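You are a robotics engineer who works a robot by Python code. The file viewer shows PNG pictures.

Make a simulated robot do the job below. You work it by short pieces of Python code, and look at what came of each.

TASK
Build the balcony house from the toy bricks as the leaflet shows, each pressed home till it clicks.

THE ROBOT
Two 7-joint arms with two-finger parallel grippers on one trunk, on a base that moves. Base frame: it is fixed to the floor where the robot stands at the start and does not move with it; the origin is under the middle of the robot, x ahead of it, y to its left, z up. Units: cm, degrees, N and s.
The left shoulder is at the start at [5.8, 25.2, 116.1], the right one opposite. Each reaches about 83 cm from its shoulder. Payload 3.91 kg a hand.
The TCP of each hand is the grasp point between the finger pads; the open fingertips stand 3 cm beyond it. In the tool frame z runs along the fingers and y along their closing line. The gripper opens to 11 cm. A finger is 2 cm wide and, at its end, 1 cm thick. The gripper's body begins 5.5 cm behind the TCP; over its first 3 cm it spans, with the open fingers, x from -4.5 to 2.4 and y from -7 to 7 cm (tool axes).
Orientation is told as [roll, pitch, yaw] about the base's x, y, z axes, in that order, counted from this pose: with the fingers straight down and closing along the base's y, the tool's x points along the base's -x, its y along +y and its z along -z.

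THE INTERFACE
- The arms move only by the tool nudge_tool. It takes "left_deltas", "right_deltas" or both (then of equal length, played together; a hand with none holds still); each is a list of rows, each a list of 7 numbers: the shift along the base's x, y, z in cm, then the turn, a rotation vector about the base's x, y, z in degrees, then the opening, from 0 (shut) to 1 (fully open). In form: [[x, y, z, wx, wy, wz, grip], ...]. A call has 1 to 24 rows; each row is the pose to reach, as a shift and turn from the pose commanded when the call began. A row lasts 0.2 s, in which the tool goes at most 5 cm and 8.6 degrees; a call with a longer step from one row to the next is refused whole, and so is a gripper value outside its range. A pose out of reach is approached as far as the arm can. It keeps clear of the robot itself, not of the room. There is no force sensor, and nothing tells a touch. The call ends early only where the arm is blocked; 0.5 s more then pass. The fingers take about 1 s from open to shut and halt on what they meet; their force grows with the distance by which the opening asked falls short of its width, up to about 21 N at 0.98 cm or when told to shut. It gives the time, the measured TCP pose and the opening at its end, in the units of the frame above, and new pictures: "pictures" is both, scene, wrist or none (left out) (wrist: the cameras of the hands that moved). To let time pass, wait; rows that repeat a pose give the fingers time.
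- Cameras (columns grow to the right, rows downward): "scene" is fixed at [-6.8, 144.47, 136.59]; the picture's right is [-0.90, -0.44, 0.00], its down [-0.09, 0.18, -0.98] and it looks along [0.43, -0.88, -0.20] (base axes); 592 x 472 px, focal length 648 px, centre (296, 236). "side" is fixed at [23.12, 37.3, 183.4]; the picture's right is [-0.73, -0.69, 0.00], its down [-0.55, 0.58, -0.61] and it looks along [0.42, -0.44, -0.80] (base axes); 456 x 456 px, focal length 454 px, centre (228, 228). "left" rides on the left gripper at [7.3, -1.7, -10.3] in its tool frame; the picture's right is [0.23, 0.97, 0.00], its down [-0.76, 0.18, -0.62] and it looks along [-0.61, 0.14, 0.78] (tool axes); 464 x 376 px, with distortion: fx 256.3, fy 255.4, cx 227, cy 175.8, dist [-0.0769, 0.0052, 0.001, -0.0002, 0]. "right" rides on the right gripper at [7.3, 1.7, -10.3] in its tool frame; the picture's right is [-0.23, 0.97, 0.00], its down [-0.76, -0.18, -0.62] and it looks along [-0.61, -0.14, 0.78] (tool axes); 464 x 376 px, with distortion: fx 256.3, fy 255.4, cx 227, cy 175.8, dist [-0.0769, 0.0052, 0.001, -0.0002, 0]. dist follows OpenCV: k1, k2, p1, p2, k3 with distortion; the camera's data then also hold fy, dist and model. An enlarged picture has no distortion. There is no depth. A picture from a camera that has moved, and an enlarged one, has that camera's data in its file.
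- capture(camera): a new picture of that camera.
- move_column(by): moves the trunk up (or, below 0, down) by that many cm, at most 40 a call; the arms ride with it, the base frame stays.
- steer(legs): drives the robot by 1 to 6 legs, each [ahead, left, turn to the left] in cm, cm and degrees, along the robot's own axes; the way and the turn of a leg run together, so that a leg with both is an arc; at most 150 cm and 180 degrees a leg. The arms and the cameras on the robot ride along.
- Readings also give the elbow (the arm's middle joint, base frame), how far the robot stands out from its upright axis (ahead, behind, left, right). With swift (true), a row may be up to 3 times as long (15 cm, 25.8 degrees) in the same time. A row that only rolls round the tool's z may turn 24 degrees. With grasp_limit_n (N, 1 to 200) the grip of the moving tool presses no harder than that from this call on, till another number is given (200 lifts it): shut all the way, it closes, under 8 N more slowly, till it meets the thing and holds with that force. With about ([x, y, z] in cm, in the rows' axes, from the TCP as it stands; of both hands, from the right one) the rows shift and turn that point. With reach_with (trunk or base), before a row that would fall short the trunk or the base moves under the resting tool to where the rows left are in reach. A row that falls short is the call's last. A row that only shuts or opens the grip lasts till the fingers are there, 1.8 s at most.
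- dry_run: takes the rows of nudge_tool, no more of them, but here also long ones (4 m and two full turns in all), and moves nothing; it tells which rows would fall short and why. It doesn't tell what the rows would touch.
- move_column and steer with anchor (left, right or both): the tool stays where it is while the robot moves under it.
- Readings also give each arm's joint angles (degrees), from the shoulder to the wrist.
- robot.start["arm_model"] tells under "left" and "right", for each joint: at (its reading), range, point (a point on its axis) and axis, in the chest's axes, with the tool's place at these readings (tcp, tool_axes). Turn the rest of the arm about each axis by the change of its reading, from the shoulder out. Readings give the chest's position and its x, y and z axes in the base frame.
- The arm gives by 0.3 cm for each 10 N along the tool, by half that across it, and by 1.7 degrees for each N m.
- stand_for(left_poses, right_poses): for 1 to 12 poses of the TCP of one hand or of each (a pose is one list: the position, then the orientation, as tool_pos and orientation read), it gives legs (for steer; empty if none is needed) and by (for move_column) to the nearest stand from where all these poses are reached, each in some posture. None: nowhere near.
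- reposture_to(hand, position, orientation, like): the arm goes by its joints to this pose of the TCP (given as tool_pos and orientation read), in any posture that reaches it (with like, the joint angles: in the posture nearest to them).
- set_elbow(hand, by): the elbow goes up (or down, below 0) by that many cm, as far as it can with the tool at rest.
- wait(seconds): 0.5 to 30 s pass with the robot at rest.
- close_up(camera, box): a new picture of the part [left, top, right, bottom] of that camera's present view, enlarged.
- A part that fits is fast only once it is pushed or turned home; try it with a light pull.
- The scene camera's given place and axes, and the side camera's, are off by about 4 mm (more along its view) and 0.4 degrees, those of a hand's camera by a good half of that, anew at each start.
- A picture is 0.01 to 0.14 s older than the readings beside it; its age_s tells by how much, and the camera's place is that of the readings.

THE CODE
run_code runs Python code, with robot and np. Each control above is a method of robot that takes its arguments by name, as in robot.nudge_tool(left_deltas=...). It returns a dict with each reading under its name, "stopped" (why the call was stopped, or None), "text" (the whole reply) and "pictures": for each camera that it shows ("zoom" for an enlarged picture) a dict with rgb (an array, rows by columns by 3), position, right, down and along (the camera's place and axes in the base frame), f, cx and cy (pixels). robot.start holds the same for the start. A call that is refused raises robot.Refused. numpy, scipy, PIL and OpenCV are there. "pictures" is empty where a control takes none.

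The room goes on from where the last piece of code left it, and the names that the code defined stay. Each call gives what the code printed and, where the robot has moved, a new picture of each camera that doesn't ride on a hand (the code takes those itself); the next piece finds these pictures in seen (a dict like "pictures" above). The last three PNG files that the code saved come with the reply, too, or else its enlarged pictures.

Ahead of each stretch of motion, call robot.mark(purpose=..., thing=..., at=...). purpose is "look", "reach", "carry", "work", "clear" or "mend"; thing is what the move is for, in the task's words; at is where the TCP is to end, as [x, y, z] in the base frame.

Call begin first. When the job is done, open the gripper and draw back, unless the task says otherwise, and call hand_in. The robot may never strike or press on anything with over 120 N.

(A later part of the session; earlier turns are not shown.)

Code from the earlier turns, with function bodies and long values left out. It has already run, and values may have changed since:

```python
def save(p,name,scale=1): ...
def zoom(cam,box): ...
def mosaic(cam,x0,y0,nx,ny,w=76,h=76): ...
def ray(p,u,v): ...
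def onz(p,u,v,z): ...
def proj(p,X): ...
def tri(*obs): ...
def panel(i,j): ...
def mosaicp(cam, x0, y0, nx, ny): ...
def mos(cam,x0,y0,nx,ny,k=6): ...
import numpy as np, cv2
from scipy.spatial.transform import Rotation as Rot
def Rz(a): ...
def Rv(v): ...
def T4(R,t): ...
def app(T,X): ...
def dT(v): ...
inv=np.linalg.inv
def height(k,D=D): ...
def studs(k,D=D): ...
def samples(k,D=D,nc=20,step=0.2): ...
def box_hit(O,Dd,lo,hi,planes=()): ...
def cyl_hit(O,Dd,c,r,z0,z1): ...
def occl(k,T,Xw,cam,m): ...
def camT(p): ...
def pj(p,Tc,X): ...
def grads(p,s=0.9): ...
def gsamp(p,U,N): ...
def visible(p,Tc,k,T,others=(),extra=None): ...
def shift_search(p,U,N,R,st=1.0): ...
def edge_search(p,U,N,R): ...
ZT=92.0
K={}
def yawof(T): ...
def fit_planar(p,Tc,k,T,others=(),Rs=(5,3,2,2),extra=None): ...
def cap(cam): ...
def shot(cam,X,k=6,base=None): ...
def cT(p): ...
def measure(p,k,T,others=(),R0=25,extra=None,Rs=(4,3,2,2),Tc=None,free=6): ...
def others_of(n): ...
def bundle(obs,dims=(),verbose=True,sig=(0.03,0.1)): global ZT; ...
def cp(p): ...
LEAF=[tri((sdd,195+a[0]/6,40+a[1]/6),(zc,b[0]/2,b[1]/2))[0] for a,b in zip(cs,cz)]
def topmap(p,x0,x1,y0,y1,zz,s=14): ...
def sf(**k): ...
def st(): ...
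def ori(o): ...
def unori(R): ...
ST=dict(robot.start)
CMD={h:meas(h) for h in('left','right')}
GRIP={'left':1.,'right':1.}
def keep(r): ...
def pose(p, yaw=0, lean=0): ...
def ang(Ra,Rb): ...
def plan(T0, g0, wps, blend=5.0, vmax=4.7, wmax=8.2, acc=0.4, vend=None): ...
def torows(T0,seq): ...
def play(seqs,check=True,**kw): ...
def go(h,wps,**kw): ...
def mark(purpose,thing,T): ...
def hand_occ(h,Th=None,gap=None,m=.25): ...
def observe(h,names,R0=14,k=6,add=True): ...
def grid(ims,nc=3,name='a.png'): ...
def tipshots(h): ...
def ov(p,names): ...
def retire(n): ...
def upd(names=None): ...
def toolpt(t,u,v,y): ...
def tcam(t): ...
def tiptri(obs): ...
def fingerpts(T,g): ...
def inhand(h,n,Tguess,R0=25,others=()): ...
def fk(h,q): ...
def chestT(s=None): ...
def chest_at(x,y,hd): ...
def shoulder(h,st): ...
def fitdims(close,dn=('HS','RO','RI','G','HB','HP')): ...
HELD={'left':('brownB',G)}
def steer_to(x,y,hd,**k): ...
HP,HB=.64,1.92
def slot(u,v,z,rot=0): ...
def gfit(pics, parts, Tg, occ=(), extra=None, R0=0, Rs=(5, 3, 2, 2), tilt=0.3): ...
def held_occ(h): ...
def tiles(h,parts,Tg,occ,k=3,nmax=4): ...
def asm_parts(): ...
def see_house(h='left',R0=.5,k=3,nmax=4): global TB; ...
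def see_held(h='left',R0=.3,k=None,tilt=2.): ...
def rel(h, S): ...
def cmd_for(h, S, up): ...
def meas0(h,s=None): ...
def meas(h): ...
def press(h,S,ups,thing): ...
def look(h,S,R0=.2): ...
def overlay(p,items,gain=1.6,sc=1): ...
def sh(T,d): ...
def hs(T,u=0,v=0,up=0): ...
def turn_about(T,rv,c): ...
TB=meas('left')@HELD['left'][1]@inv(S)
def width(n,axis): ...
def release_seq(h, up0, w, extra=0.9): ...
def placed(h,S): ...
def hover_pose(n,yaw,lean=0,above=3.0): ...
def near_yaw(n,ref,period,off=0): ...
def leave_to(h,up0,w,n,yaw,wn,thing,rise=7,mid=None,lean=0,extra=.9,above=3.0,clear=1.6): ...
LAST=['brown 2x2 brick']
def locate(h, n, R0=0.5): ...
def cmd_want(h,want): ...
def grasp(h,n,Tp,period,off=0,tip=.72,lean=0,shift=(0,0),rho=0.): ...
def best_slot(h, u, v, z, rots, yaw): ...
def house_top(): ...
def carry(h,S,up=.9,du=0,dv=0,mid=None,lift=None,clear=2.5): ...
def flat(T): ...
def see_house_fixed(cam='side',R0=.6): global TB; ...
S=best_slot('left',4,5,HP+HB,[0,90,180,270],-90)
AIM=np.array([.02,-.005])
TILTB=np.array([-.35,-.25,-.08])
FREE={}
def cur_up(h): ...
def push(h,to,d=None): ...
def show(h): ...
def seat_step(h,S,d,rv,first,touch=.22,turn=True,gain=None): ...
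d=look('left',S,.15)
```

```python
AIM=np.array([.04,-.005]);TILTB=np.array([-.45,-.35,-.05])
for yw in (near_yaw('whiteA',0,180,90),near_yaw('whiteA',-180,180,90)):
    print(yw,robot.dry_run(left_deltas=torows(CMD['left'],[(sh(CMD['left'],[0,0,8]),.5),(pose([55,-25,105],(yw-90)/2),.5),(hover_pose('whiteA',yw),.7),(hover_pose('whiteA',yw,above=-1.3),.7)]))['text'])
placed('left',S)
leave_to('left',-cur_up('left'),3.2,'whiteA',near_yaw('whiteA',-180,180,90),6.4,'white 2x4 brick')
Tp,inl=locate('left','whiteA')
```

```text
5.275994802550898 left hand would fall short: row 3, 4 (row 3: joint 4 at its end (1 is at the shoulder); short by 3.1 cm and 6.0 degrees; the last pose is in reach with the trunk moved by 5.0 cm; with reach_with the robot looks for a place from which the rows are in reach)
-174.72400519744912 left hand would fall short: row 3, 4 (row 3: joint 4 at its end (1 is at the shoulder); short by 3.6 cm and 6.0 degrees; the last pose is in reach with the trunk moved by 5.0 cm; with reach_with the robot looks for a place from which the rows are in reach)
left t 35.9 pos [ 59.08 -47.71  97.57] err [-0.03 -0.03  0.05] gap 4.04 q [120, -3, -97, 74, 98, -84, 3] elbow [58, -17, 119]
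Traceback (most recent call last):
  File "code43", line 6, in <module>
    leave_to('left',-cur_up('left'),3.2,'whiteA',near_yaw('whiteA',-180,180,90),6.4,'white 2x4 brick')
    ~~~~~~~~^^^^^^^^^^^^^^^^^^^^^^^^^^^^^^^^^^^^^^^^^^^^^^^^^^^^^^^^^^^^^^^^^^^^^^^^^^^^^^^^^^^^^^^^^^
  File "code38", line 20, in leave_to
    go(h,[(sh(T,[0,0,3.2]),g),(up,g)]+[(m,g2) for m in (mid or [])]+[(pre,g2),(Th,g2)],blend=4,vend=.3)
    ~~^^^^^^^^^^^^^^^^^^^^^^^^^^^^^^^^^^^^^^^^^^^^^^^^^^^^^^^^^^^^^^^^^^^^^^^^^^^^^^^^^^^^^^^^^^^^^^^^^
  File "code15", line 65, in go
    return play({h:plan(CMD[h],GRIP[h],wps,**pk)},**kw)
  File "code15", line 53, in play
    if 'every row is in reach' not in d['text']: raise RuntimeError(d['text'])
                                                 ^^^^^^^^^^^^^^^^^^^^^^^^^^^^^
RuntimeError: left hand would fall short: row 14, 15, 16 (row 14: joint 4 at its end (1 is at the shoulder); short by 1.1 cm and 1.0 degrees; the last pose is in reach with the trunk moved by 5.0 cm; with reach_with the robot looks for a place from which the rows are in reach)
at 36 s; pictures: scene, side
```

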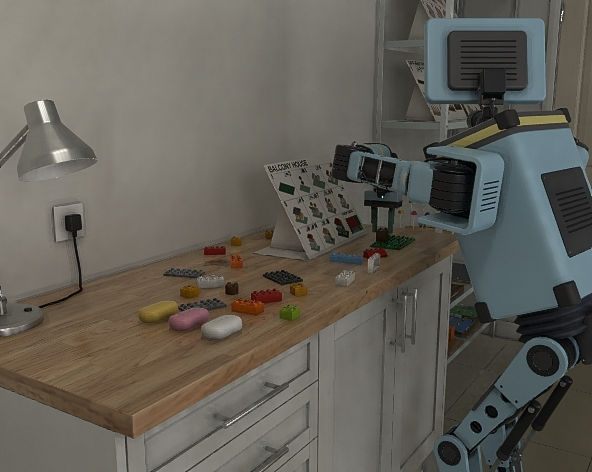

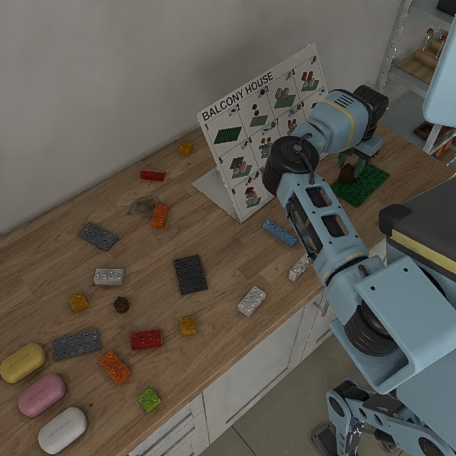

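```python
def reach_to(h,n,yaw,wn,thing,rise=7,mid=None,lean=0,above=3.0,clear=1.6,pre_up=4):
    T=CMD[h].copy();g=GRIP[h];Th=hover_pose(n,yaw,lean,above);g2=min(1,(wn+clear)/11)
    up=sh(T,[0,0,rise]);pre=Th.copy();pre[2,3]=max(Th[2,3]+pre_up,min(up[2,3],Th[2,3]+9))
    mark('reach',thing,sh(Th,[0,0,-above-1.2]));LAST[0]=thing
    go(h,[(sh(T,[0,0,3.2]),g),(up,g)]+[(m,g2) for m in (mid or [])]+[(pre,g2),(Th,g2)],blend=4,vend=.3)
def release(h,S,w,extra=.9):
    placed(h,S);seq,T,g=release_seq(h,-cur_up(h),w,extra);mark('clear',LAST[0],sh(T,[0,0,7]));play({h:seq},check=False)
yw=near_yaw('whiteA',-180,180,90)
for ln in(8,11,14,17):
    print(ln,robot.dry_run(left_deltas=torows(CMD['left'],[(sh(CMD['left'],[0,0,8]),.5),(pose([57,-25,105],(yw-90)/2,ln/2),.5),(hover_pose('whiteA',yw,ln),.7),(hover_pose('whiteA',yw,ln,above=-1.3),.7)]))['text'])
```

```text
8 every row is in reach
11 every row is in reach
14 every row is in reach
17 every row is in reach
at 36 s; pictures: scene, side
```

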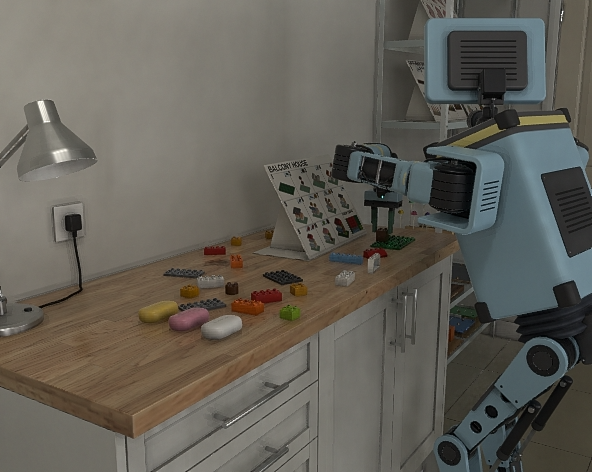

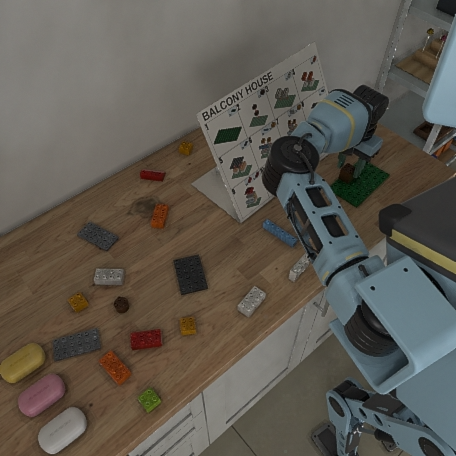

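```python
reach_to('left','whiteA',yw,6.4,'white 2x4 brick',lean=10,mid=[pose([57,-25,105],(yw-90)/2,5)])
Tp,inl=locate('left','whiteA')
```

```text
left t 39.5 pos [53.24 -1.62 98.91] err [-0.07  0.18  0.07] gap 7.99 q [113, 85, -86, 138, 102, -95, -104] elbow [43, 27, 116]
whiteA inl 0.94 n 461 [52.901, -1.393, 91.161] -84.8 moved [0.04 0.24 0.11] -0.08
at 40 s; pictures: scene, side, a.png
```

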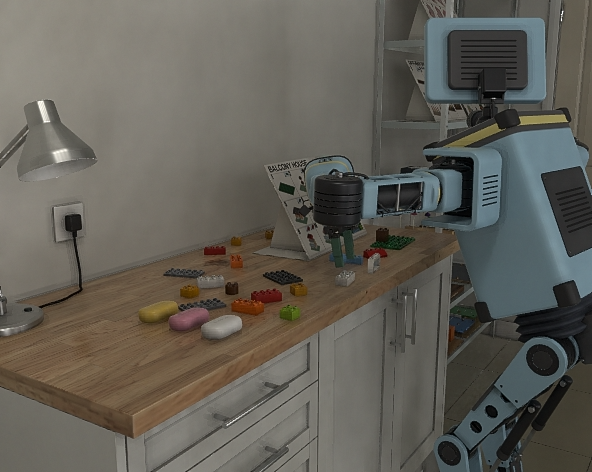

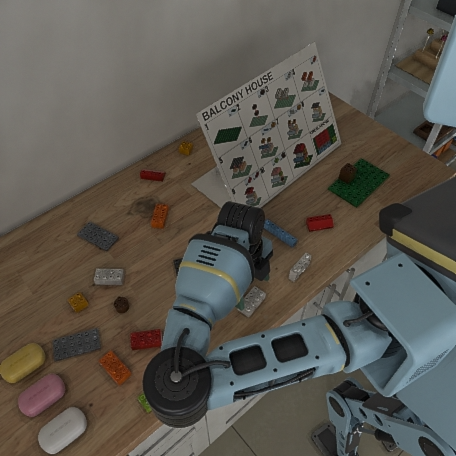

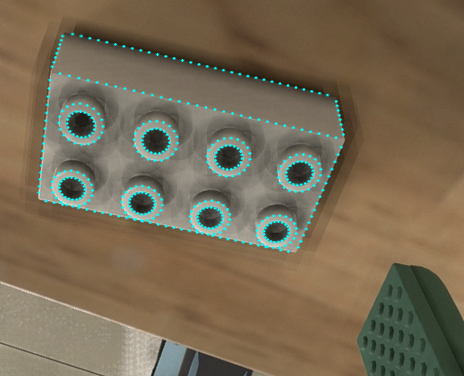

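```python
ERRS=(np.array([-.07,-.02,0.]),np.array([.28,.15,-.2]))
def cmd_far(h,S,up):
    W=TB@T4(np.eye(3),[0,0,up])@S@inv(HELD[h][1]);W=turn_about(W,TB[:3,:3]@TILTB,app(W@HELD[h][1],[0,0,0]))
    return T4(Rv(-ERRS[1])@W[:3,:3],W[:3,3]-ERRS[0])
def carry(h,S,up=.9,du=0,dv=0,mid=None,lift=None,clear=2.5,drop=3.5):
    Th=hs(cmd_far(h,S,up),du+AIM[0],dv,0);bottom=app(CMD[h]@HELD[h][1],[0,0,0])[2]
    zc=max(house_top()+clear,ZT+4.3+2.2)
    hb=app(TB@S,[0,0,up])[2]
    a=sh(CMD[h],[0,0,lift or (zc-bottom)]);b=sh(Th,[0,0,max(zc-hb,drop)]);c=sh(Th,[0,0,max(1.2,min(house_top()+.6-hb,b[2,3]-Th[2,3]-1.5))])
    mark('carry',LAST[0],cmd_far(h,S,0))
    seq=plan(CMD[h],0,[(sh(CMD[h],[0,0,1.5]),0),(a,0)]+[(m,0) for m in (mid or [])]+[(b,0),(c,0),(Th,0)],blend=4,vend=.2)
    play({h:seq+[seq[-1]]})
X,yy,inl,_=see_house_fixed()
ims=grasp('left','whiteA',Tp,180,off=90,tip=1.38,rho=.5,lean=10)
S=best_slot('left',2,4,HP,[90,270],-90)
carry('left',S,du=-.5)
d=look('left',S,.4)
```

```text
side house inl 0.95 [ 55.89 -49.63  91.05] -90.75 vs [ 56.03 -49.43  91.11] -90.87
left t 41.5 pos [53.13 -1.5  95.05] err [-0.11  0.04 -0.03] gap 6.27 q [107, 84, -89, 138, 95, -89, -105] elbow [43, 27, 116]
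held whiteA inl 0.84 n 423 [0.231, -0.007, 3.895] slip [-0.03  0.02  0.15] [0.02 0.23 0.01]
left t 45.3 pos [ 57.58 -43.67  96.62] err [-0.25  0.02  0.11] gap 6.27 q [118, 10, -96, 94, 92, -75, 10] elbow [60, -10, 118]
held whiteA inl 0.88 n 424 [0.253, -0.009, 3.88] slip [ 0.02 -0.   -0.02] [ 0.12 -0.01  0.05]
house inl 0.90 n 932 [55.807, -49.439, 91.172] [ -0.06  -0.07 -90.9 ] moved [-0.22 -0.01  0.06]
off slot: u,v,up [-0.526, 0.034, 0.965] turn [-0.5  -0.34 -0.05]
at 45 s; pictures: scene, side, a.png
```

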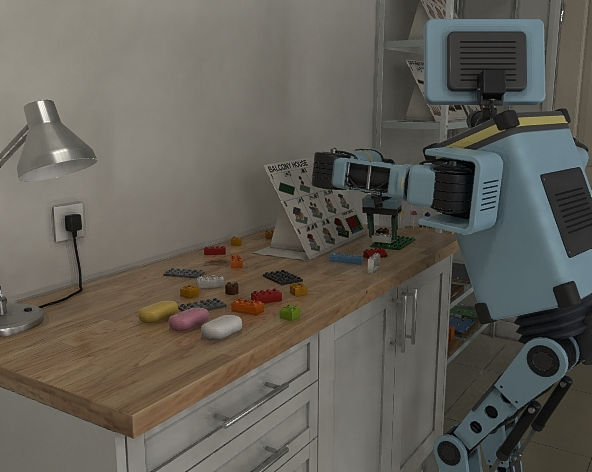

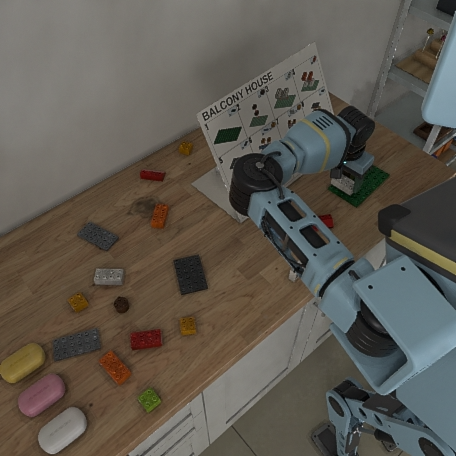

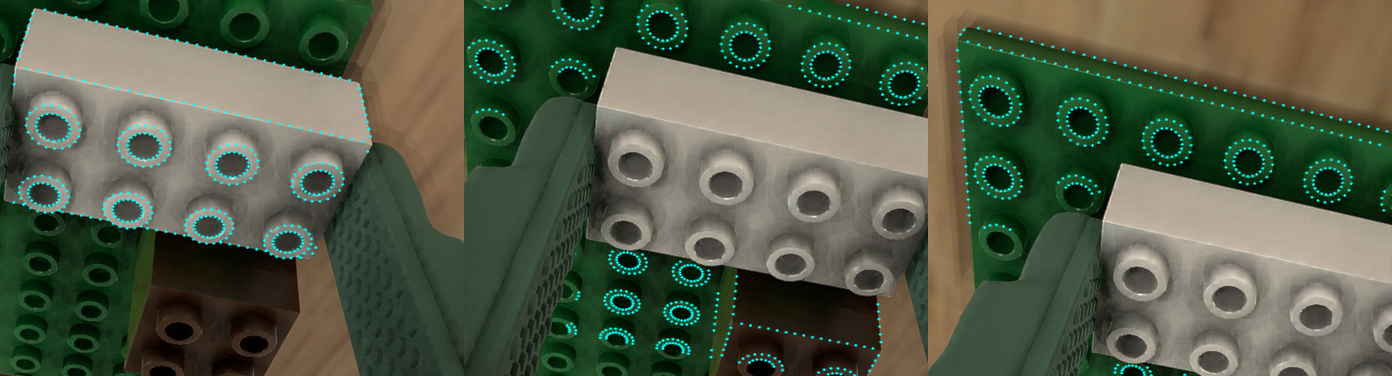

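```python
def seat_step(h,S,d,rv,first,touch=.2,turn=True,aim=None):
    C=CMD[h].copy();e=(AIM if aim is None else np.array(aim))-d[:2];c=e-np.sign(e)*np.minimum(.2*np.abs(e),.03)
    if first: FREE['z']=C[2,3]-d[2]
    e=rv-TILTB;e=np.where(np.abs(e)>[.5,.5,.18],e,0)*(1 if first else np.array([0,0,1]))
    if turn and np.any(e): C=turn_about(C,TB[:3,:3]@-e,app(C@HELD[h][1],[0,0,0]))
    C=hs(C,c[0],c[1],0);z=lambda u:sh(C,[0,0,FREE['z']+u-CMD[h][2,3]])
    ups=[max(.62,d[2]*.8),.6,.47,touch] if first else [.52,.42,touch]
    seq=[(z(u),GRIP[h]) for u in ups]
    if first and np.linalg.norm(c)>.3: seq=[(hs(z(d[2]*.9),-c[0]*.3,-c[1]*.3),GRIP[h])]+seq
    if not first: seq=[(sh(CMD[h],[0,0,FREE['z']+.48-CMD[h][2,3]]),GRIP[h])]+seq
    mark('carry',LAST[0],z(0))
    play({h:seq},check=False)
seat_step('left',S,*d,True)
d=look('left',S,.15)
```

```text
left t 46.5 pos [ 57.58 -44.1   96.13] err [-0.08 -0.03  0.19] gap 6.27 q [117, 10, -96, 93, 91, -75, 10] elbow [60, -10, 117]
held whiteA inl 0.88 n 424 [0.253, -0.009, 3.882] slip [-0. -0.  0.] [ 0.01  0.   -0.02]
house inl 0.93 n 1272 [56.008, -49.473, 91.094] [  0.06  -0.07 -90.73] moved [ 0.2  -0.03 -0.08]
off slot: u,v,up [0.026, -0.004, 0.352] turn [-0.54 -0.35 -0.05]
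at 47 s; pictures: scene, side, a.png
```

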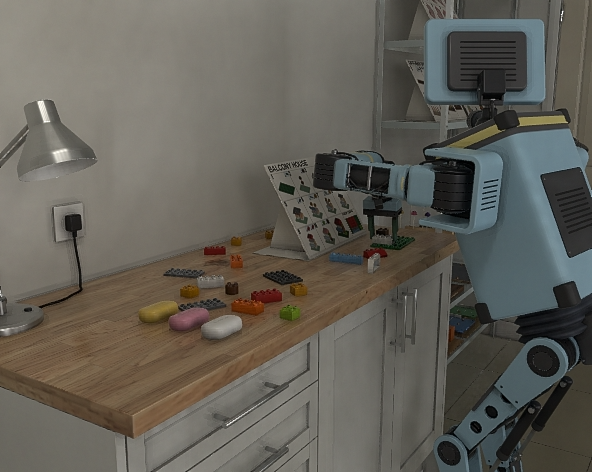

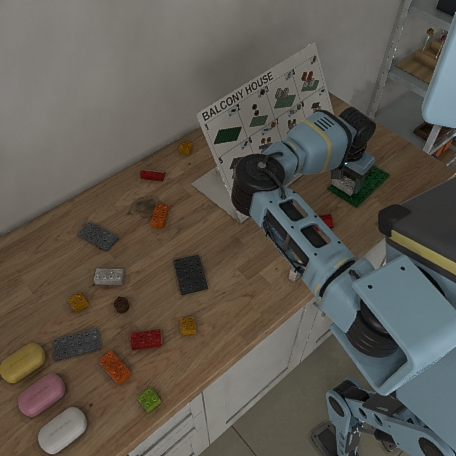

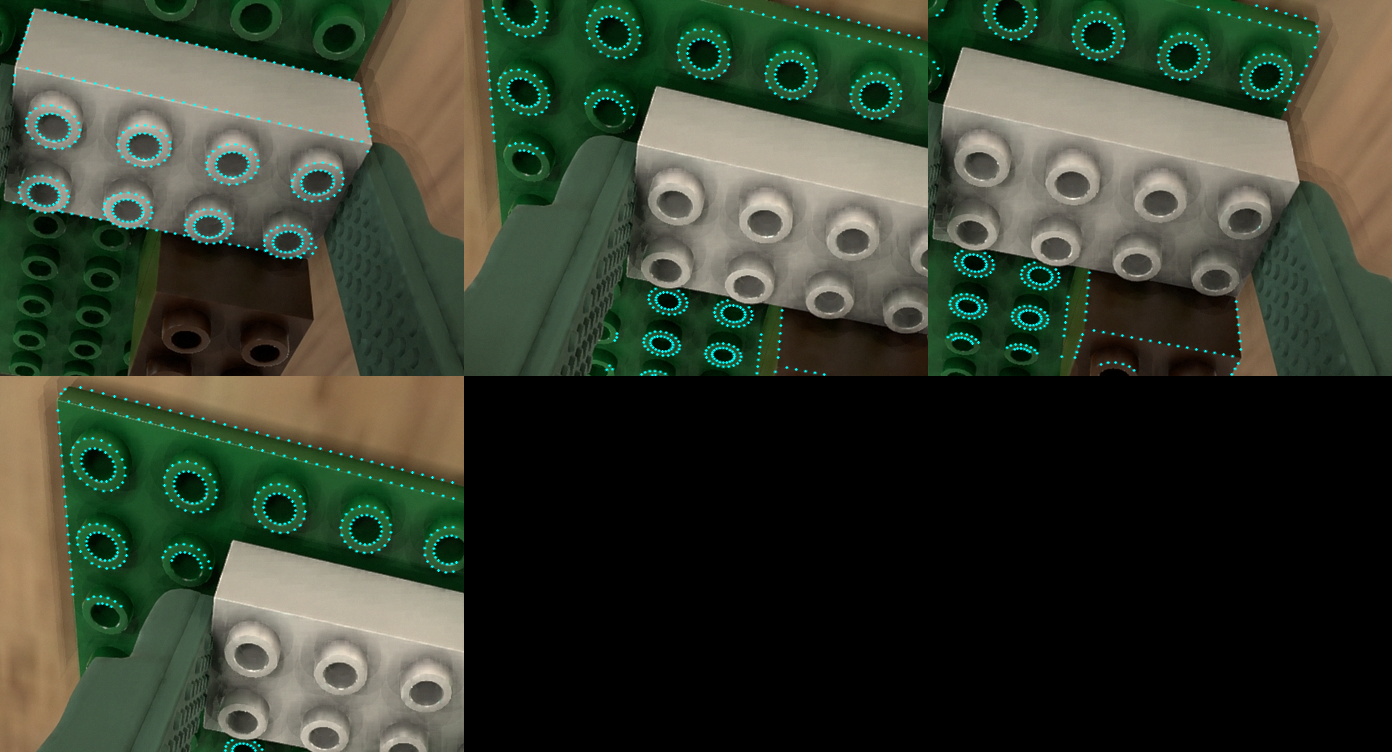

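```python
push('left',-.9)
d=look('left',S,.15)
```

```text
left t 47.7 pos [ 57.52 -44.07  95.97] err [-0.07 -0.03  1.19] gap 6.27 q [117, 10, -96, 94, 90, -74, 10] elbow [61, -10, 117]
held whiteA inl 0.88 n 424 [0.252, -0.008, 3.881] slip [-0.  0. -0.] [-0.02 -0.05 -0.02]
house inl 0.91 n 1280 [56.034, -49.521, 91.122] [ -0.03  -0.11 -90.72] moved [ 0.03 -0.05  0.03]
off slot: u,v,up [0.029, -0.004, 0.242] turn [-0.2  -0.98 -0.02]
at 48 s; pictures: scene, side, a.png
```

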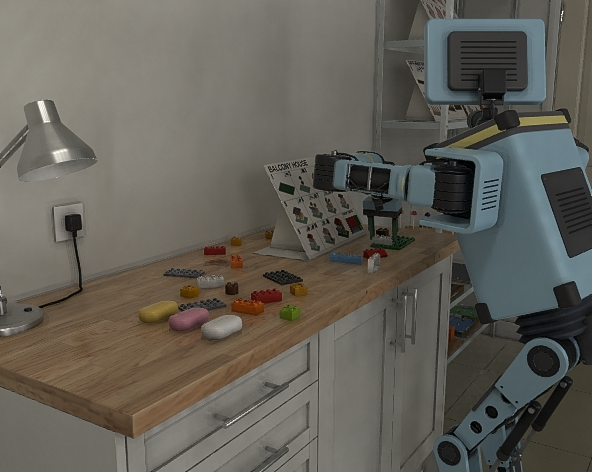

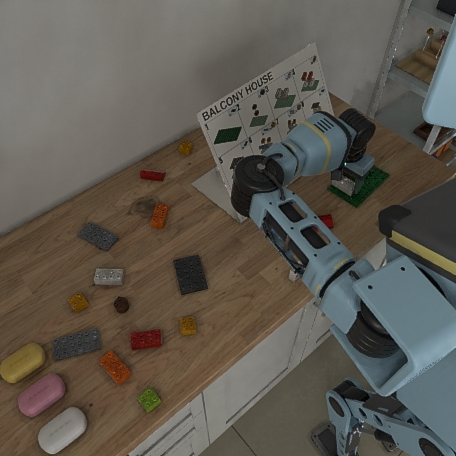

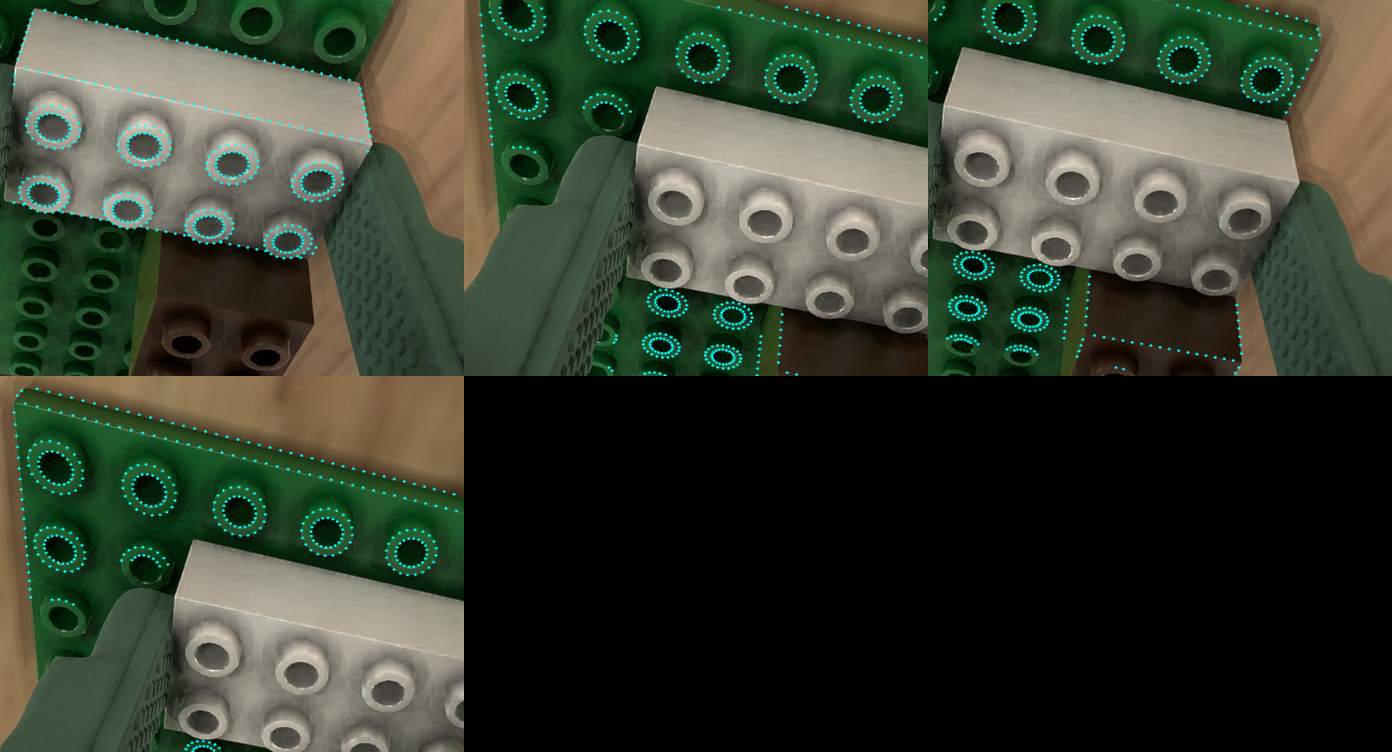

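```python
push('left',-1.45)
d=look('left',S,.15)
```

```text
left t 48.5 pos [ 57.67 -44.23  95.56] err [-0.22  0.03  1.29] gap 6.27 q [116, 10, -96, 94, 90, -74, 10] elbow [61, -10, 117]
held whiteA inl 0.90 n 424 [0.253, -0.006, 3.688] slip [ 0.    0.   -0.19] [-0.13  0.47 -0.03]
house inl 0.93 n 711 [55.87, -49.395, 91.093] [  0.03   0.07 -90.9 ] moved [-0.16  0.13 -0.03]
off slot: u,v,up [0.031, -0.002, -0.011] turn [-0.12 -0.48  0.  ]
at 49 s; pictures: scene, side, a.png
```

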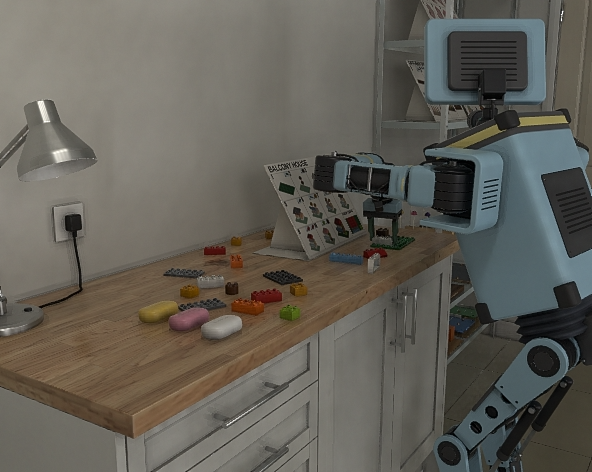

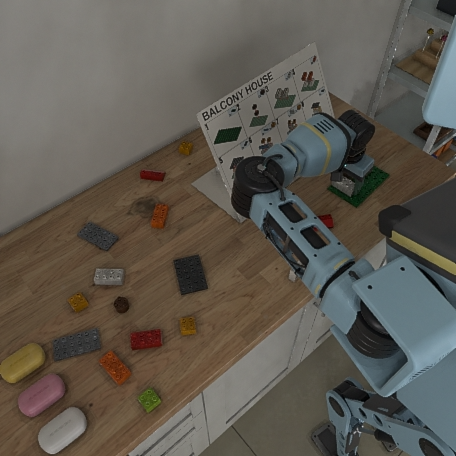

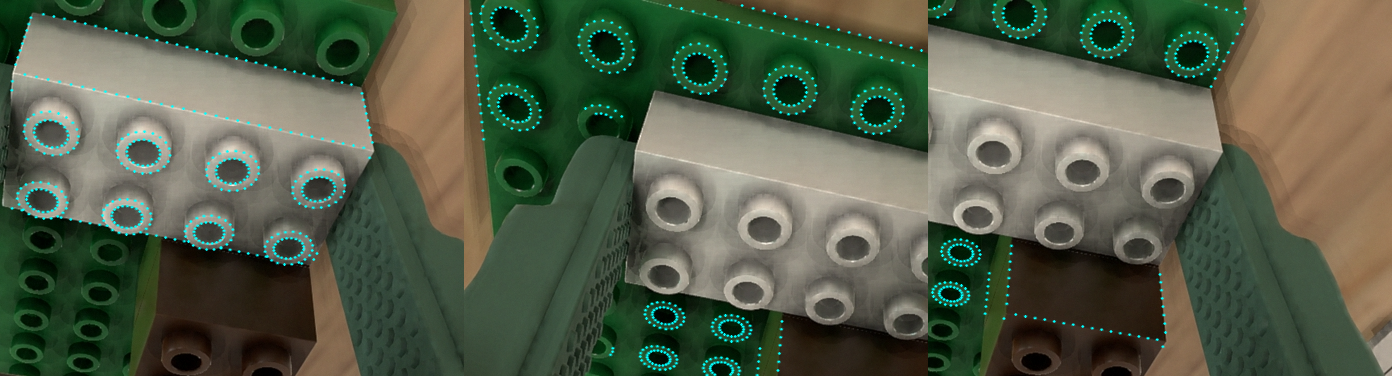

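```python
FREE['z']-=.19
release('left',S,6.4)
reach_to('left','whiteB',near_yaw('whiteB',-70,180,90),6.4,'white 2x4 brick',mid=[pose([60,-15,105],-72)])
Tp,inl=locate('left','whiteB')
```

```text
left t 49.3 pos [ 57.5  -44.26  95.44] err [-0.1  -0.03  0.13] gap 7.24 q [116, 10, -96, 94, 90, -75, 11] elbow [60, -10, 117]
left t 53.6 pos [81.03 16.43 99.29] err [-0.05 -0.    0.21] gap 7.97 q [120, 69, -96, 67, 92, -91, -34] elbow [50, 21, 118]
whiteB inl 0.94 n 465 [81.36, 16.235, 91.234] -138.45 moved [ 0.06 -0.05  0.18] -0.13
at 54 s; pictures: scene, side, a.png
```

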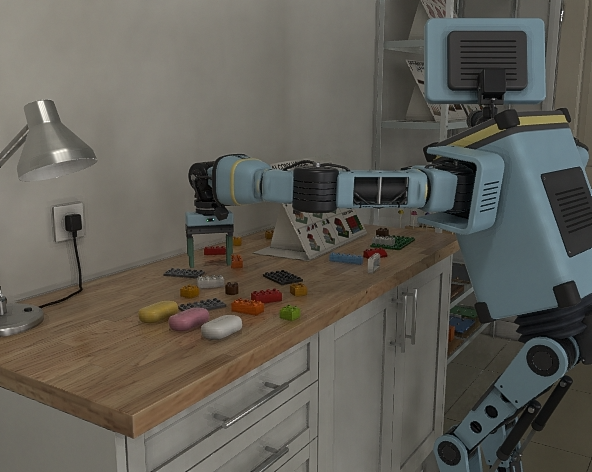

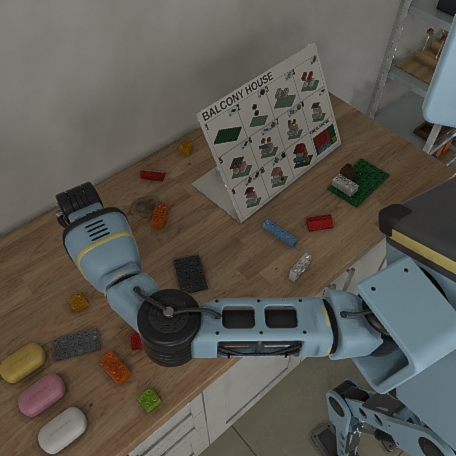

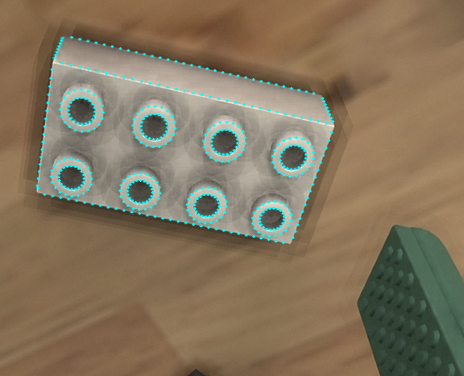

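```python
LF=np.array(LEAF);LF[:2]+=0
def tri_pts(A,B,C_,Dq,s=1.):
    n=int(np.linalg.norm(B-A)/s)+2;m=int(np.linalg.norm(Dq-A)/s)+2
    a,b=np.meshgrid(np.linspace(0,1,n),np.linspace(0,1,m));a=a.ravel()[:,None];b=b.ravel()[:,None]
    return (1-b)*((1-a)*A+a*B)+b*((1-a)*Dq+a*C_)
# leaflet: front sheet, back strut, foot
strutA=np.array([88.6,-26.7,ZT]);strutB=np.array([87.7,-49.6,ZT])
def on_leaf(y,zz):
    t=(zz-LF[3][2])/(LF[0][2]-LF[3][2]);l=LF[3]+t*(LF[0]-LF[3]);r=LF[2]+t*(LF[1]-LF[2]);return l+(r-l)*(y-l[1])/(r[1]-l[1])
LEAFP=np.vstack([tri_pts(*LF),tri_pts(on_leaf(-26.5,113),on_leaf(-49.5,113),strutB,strutA),tri_pts(np.array([89.1,-17.5,ZT+.2]),np.array([87.3,-59.5,ZT+.2]),LF[2],LF[3])])
from scipy.spatial import cKDTree
LT_=cKDTree(LEAFP)
WN=np.array([-1,.107,0]);WN/=np.linalg.norm(WN);W0=np.array([107.7,-1.9,0])
def boxpts(lo,hi,s=1.):
    g=[np.linspace(l,u,max(2,int(np.ceil((u-l)/s))+1)) for l,u in zip(lo,hi)];P=np.stack(np.meshgrid(*g),-1).reshape(-1,3)
    return P[np.any((P==lo)|(P==hi),axis=1)]
def hand_pts(gap,h='left'):
    P=[boxpts((-2.4,-7,-10.6),(2.4,7,-5.5),1.5),boxpts((-4.6,-2.5,-10.6),(-2.4,2.5,-6.6),1.5),boxpts((6.3,-3.5,-13.2),(10,0,-9.3),1.5)]
    for s in(-1,1):
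        for z0,z1,t in((.6,3,1.0),(-5.5,.6,1.7)):
            ys=sorted([s*gap/2,s*(gap/2+t)]);P.append(boxpts((-1,ys[0],z0),(1,ys[1],z1),1.))
    th=np.linspace(0,2*np.pi,12,endpoint=False)
    for zz in(-11,-13.5,-16): P.append(np.stack([3.4*np.cos(th),3.4*np.sin(th),0*th+zz],1))
    return np.vstack(P)
def part_pts(k): return boxpts((-k[1]*.8,-k[2]*.8,0),(k[1]*.8,k[2]*.8,height(k)+.42),1.)
def clear_env(h,seq):
    out=[]
    for T,g in seq:
        P=app(T,hand_pts(max(g*11,ST[h+'_finger_gap'] if h in HELD else 0)))
        if h in HELD: P=np.vstack([P,app(T@HELD[h][1],part_pts(K[HELD[h][0]]))])
        w=app(T,[0,0,-19.]);out.append([min(LT_.query(P)[0].min(),LT_.query(w)[0]-6),min(((P-W0)@WN).min(),(w-W0)@WN-6)])
    return np.min(out,0)
_play=play
def play(seqs,check=True,margin=1.5,**kw):
    if check:
        for h,s in seqs.items():
            c=clear_env(h,s);print('clearance leaflet, wall',c)
            if c.min()<margin: raise RuntimeError('too close')
    return _play(seqs,check,**kw)
X,yy,inl,_=see_house_fixed()
ims=grasp('left','whiteB',Tp,180,off=90,tip=.85)
S=best_slot('left',6,4,HP,[90,270],-90)
carry('left',S,du=.5,mid=[pose([61,-13,102],-70)])
d=look('left',S,.4)
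```

```text
side house inl 0.94 [ 55.92 -49.61  91.05] -90.69 vs [ 55.87 -49.39  91.11] -90.9
clearance leaflet, wall [26.77 21.61]
left t 55.6 pos [81.2  16.41 95.01] err [-0.11 -0.07  0.03] gap 6.24 q [116, 68, -98, 66, 93, -85, -33] elbow [51, 21, 117]
held whiteB inl 0.88 n 436 [0.064, -0.007, 3.821] slip [0.06 0.02 0.15] [ 0.09  0.17 -0.14]
clearance leaflet, wall [ 6.98 21.61]
left t 60.4 pos [ 57.54 -51.57  96.57] err [ 0.08 -0.08  0.08] gap 6.24 q [117, -10, -96, 66, 96, -86, 2] elbow [56, -21, 118]
held whiteB inl 0.87 n 436 [0.069, -0.015, 3.808] slip [ 0.   -0.01 -0.01] [0.17 0.17 0.18]
house inl 0.90 n 1467 [56.074, -49.513, 91.191] [ -0.22   0.13 -90.8 ] moved [ 0.2  -0.12  0.08]
off slot: u,v,up [0.484, -0.066, 0.926] turn [-0.36 -0.35 -0.45]
at 60 s; pictures: scene, side, a.png
```

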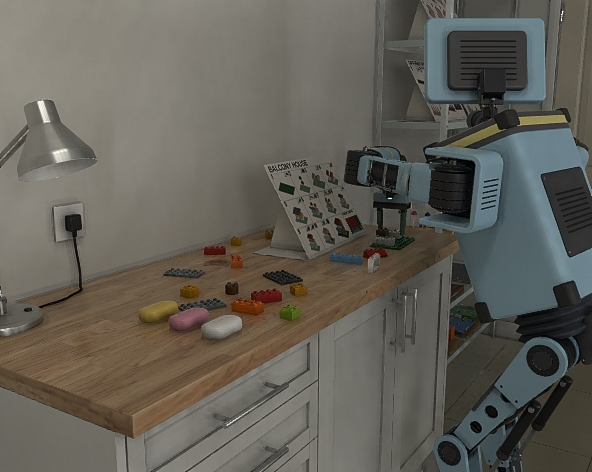

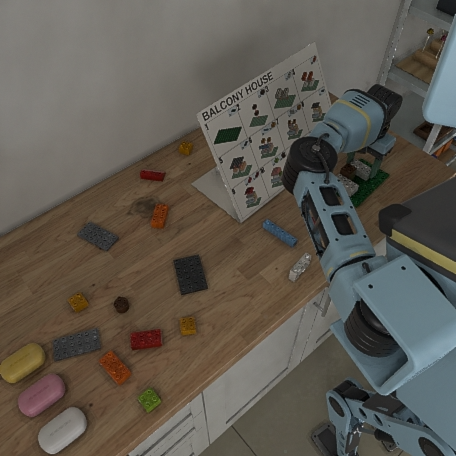

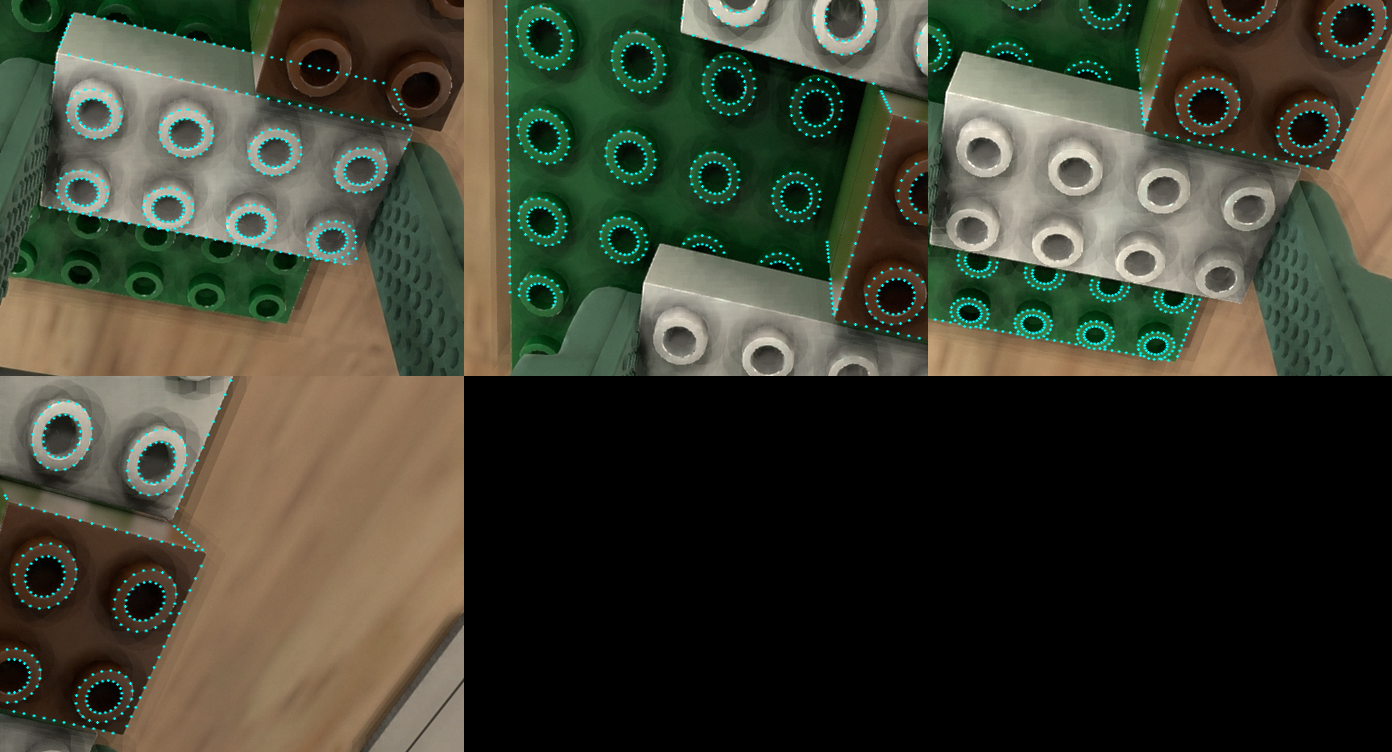

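```python
def see_held(h='left',R0=.3,k=None,tilt=2.):
    n,G=HELD[h];Th=meas(h);parts=[(K[n],np.eye(4))]
    k=k or (3.6 if max(K[n][1:])<=2 else 3);occ=[(kk,TB@T) for kk,T in asm_parts() if (TB@T)[2,3]+height(kk)>(Th@G)[2,3]+.1]
    pics=tiles(h,parts,Th@G,occ,k,1 if max(K[n][1:])<=2 else 3)
    T,inl,ims,c=gfit(pics,parts,Th@G,occ,hand_occ(h,m=.12),R0=R0,tilt=tilt)
    G2=inv(Th)@T;print('held',n,'inl %.2f n %d'%(inl,c),G2[:3,3].round(3).tolist(),'slip',G2[:3,3]-G[:3,3],Rot.from_matrix(G2[:3,:3]@G[:3,:3].T).as_rotvec(degrees=True))
    HELD[h]=(n,G2);QUAL['held']=inl;return ims
QUAL={}
def engaged(d): return d[0][2]<.366 and np.abs(d[0][:2]-[.03,-.003]).max()<.06
def seat(h,S,d,first=True,tries=4):
    for i in range(tries):
        seat_step(h,S,*d,first and i==0);d=look(h,S,.15)
        if engaged(d): return d,True
        if np.abs(d[0][:2]).max()>.3 or d[0][2]>.55 or QUAL['held']<.6: break
    return d,False
AIM=np.array([.033,-.003]);TILTB=np.array([-.3,-.35,-.03])
d,ok=seat('left',S,d)
if ok:
    G0=HELD['left'][1].copy();push('left',-1.45);d=look('left',S,.25);FREE['z']+=HELD['left'][1][2,3]-G0[2,3]
```

```text
left t 61.7 pos [ 57.57 -51.13  96.01] err [-0.02 -0.08  0.14] gap 6.24 q [117, -9, -96, 68, 95, -85, 3] elbow [56, -20, 118]
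held whiteB inl 0.90 n 368 [0.072, -0.014, 3.802] slip [ 0.    0.   -0.01] [-0.05 -0.03 -0.06]
house inl 0.93 n 1343 [55.961, -49.562, 91.095] [ -0.19   0.03 -90.63] moved [-0.11 -0.05 -0.1 ]
off slot: u,v,up [0.018, -0.005, 0.356] turn [-0.3  -0.36 -0.07]
left t 63.3 pos [ 57.47 -51.14  95.28] err [-0.02  0.08  1.16] gap 6.28 q [116, -9, -97, 67, 95, -84, 3] elbow [56, -20, 117]
held whiteB inl 0.91 n 312 [0.095, -0.011, 3.526] slip [ 0.02  0.   -0.28] [-0.01  0.16 -0.15]
house inl 0.90 n 1344 [55.975, -49.385, 91.107] [ -0.3    0.09 -90.66] moved [0.01 0.18 0.01]
off slot: u,v,up [0.026, -0.005, -0.011] turn [ 0.02 -0.47 -0.03]
at 63 s; pictures: scene, side, a.png
```

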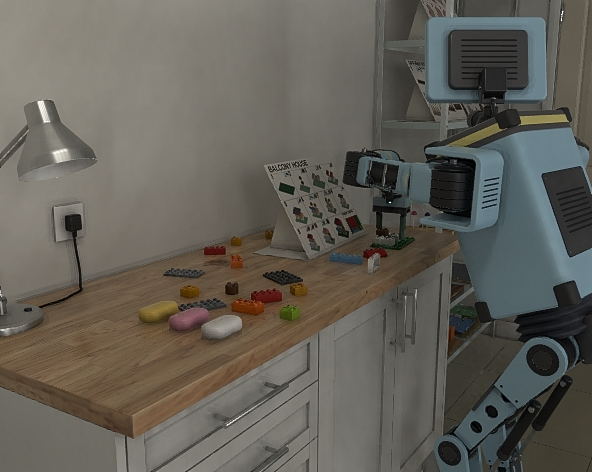

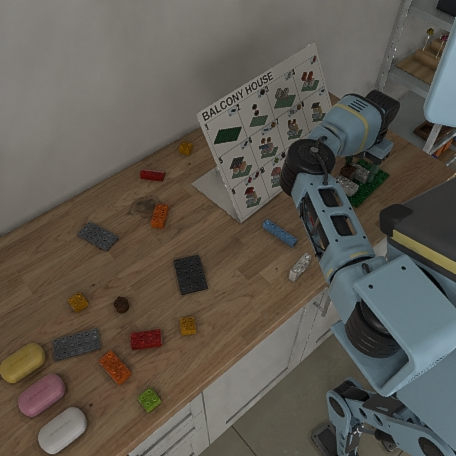

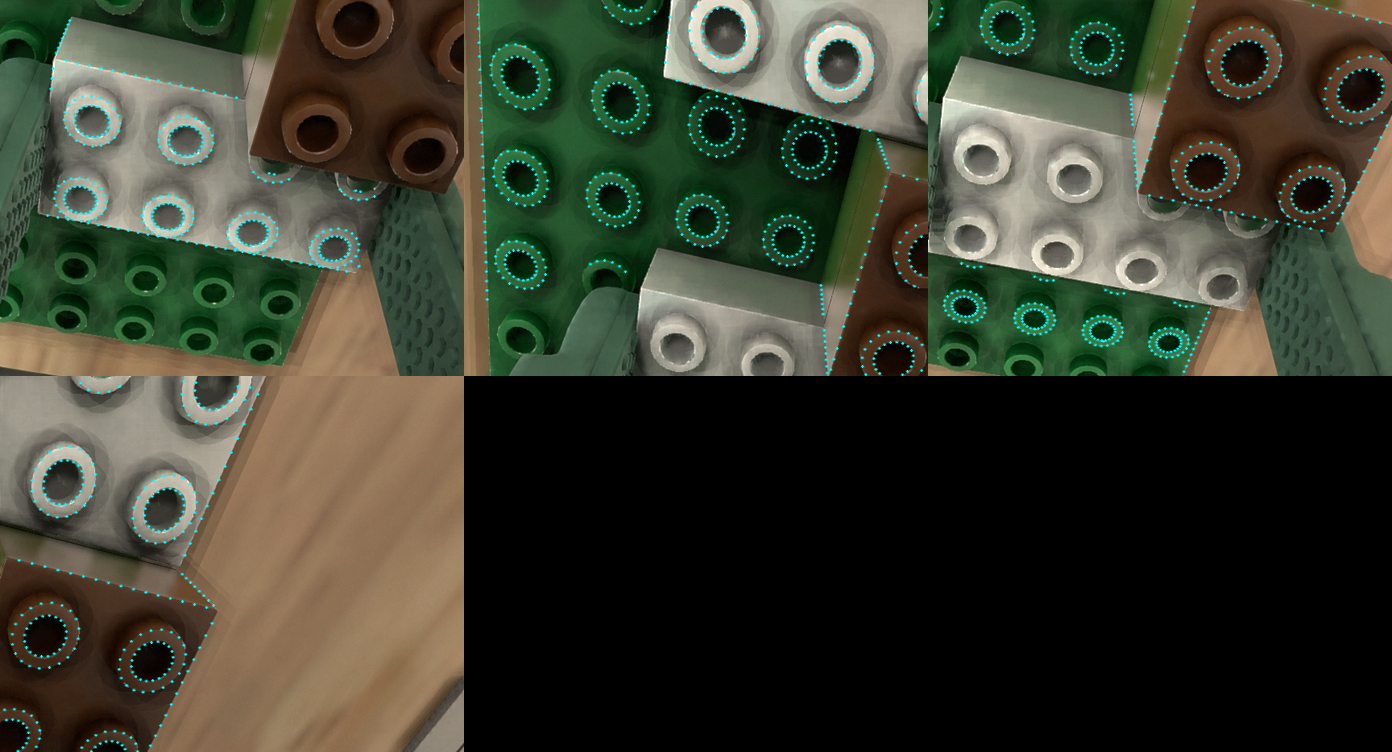

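```python
release('left',S,6.4)
reach_to('left','orangeB',near_yaw('orangeB',-90,180,90),6.4,'orange 2x4 brick',clear=1.2,rise=8,mid=[pose([61,-8,104],-90)])
Tp,inl=locate('left','orangeB')
X,yy,inl2,_=see_house_fixed()
```

```text
left t 64.0 pos [ 57.39 -51.1   95.53] err [-0.11  0.    0.1 ] gap 7.29 q [116, -10, -97, 67, 95, -84, 3] elbow [56, -21, 117]
clearance leaflet, wall [ 6.35 37.34]
left t 69.1 pos [62.98 28.92 99.13] err [-0.03 -0.01  0.13] gap 7.58 q [124, 105, -94, 96, 88, -96, -83] elbow [33, 30, 115]
orangeB inl 0.97 n 465 [63.239, 28.928, 91.108] 179.15 moved [0.04 0.03 0.06] -0.04
side house inl 0.92 [ 55.91 -49.59  91.05] -90.6 vs [ 55.97 -49.39  91.11] -90.66
at 69 s; pictures: scene, side, a.png
```

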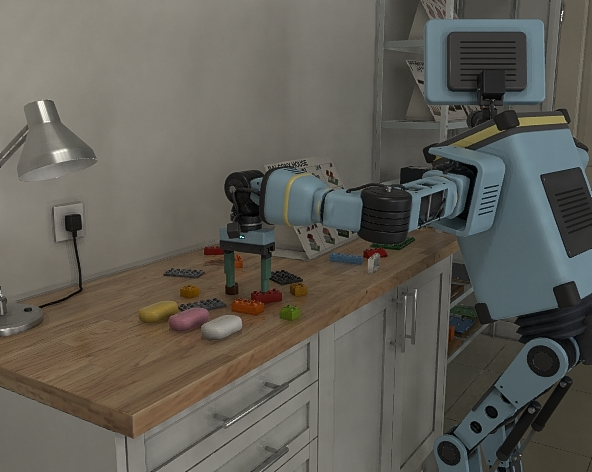

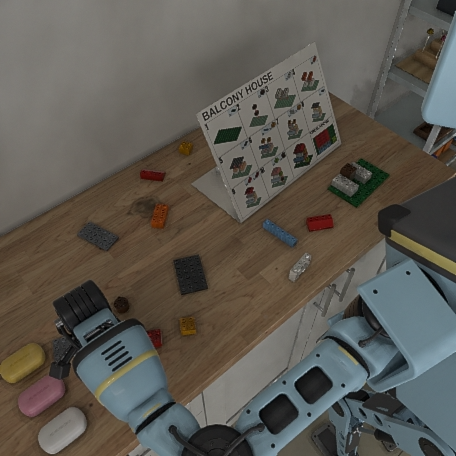

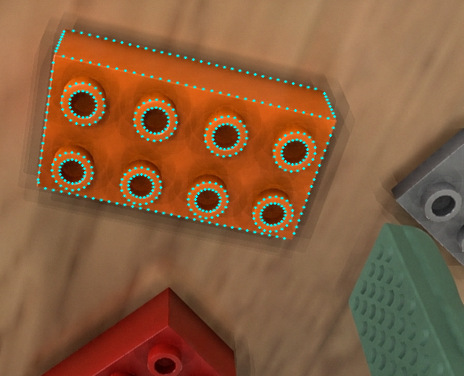

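```python
def house_from_side():
    global TB
    X,yy,inl,_=see_house_fixed()
    if inl>.6: TB=T4(Rz(yy-.08),[X[0]+.06,X[1]+.07,ZT+.06])
def press_home(h,S,to):
    G0=HELD[h][1].copy();push(h,to);d=look(h,S,.25);FREE['z']+=HELD[h][1][2,3]-G0[2,3];return d
house_from_side()
ims=grasp('left','orangeB',Tp,180,off=90,tip=.85)
S=best_slot('left',6,4,HP+HB,[90,270],-90)
carry('left',S,du=.45,mid=[pose([61,-8,103],-90)])
d=look('left',S,.4)
assert abs(d[0][0]-.48)<.3 and abs(d[0][1])<.35 and abs(d[0][2]-.9)<.25
d,ok=seat('left',S,d)
if ok: d=press_home('left',S,-1.45)
```

```text
side house inl 0.93 [ 55.91 -49.59  91.05] -90.6 vs [ 55.97 -49.39  91.11] -90.66
clearance leaflet, wall [42.06 40.27]
left t 71.0 pos [62.96 28.81 94.97] err [-0.13 -0.13  0.12] gap 6.26 q [121, 105, -98, 96, 88, -88, -83] elbow [32, 30, 115]
held orangeB inl 0.95 n 437 [0.087, -0.004, 3.81] slip [-0.04  0.03 -0.04] [ 0.21 -0.02  0.01]
clearance leaflet, wall [ 7.62 37.28]
left t 76.1 pos [ 57.53 -51.63  98.55] err [ 0.04 -0.02  0.16] gap 6.26 q [119, -10, -95, 65, 97, -87, 2] elbow [56, -21, 119]
held orangeB inl 0.95 n 436 [0.093, -0.02, 3.787] slip [ 0.01 -0.02 -0.02] [ 0.42 -0.06  0.26]
house inl 0.87 n 1501 [56.021, -49.442, 91.152] [ -0.18   0.06 -90.66] moved [0.06 0.08 0.04]
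off slot: u,v,up [0.553, 0.036, 1.052] turn [-0.38 -0.4  -0.32]
left t 77.4 pos [ 57.4  -51.09  97.94] err [-0.05 -0.01  0.34] gap 6.26 q [118, -9, -95, 68, 96, -87, 3] elbow [56, -20, 118]
held orangeB inl 0.97 n 413 [0.091, -0.015, 3.792] slip [-0.    0.    0.01] [-0.09  0.04 -0.06]
house inl 0.89 n 1473 [55.958, -49.473, 91.185] [ -0.2    0.09 -90.36] moved [-0.06 -0.03  0.03]
off slot: u,v,up [0.028, -0.01, 0.336] turn [-0.15 -0.38 -0.07]
left t 79.0 pos [ 57.36 -51.11  97.25] err [-0.04 -0.07  1.2 ] gap 6.31 q [117, -9, -95, 67, 95, -86, 3] elbow [56, -20, 118]
held orangeB inl 0.96 n 378 [0.158, -0.017, 3.404] slip [ 0.07 -0.   -0.39] [-0.05  0.28  0.05]
house inl 0.90 n 1450 [55.962, -49.492, 91.124] [ -0.17   0.09 -90.36] moved [ 0.   -0.02 -0.06]
off slot: u,v,up [0.017, -0.012, -0.001] turn [-0.13 -0.28 -0.11]
at 79 s; pictures: scene, side, a.png
```

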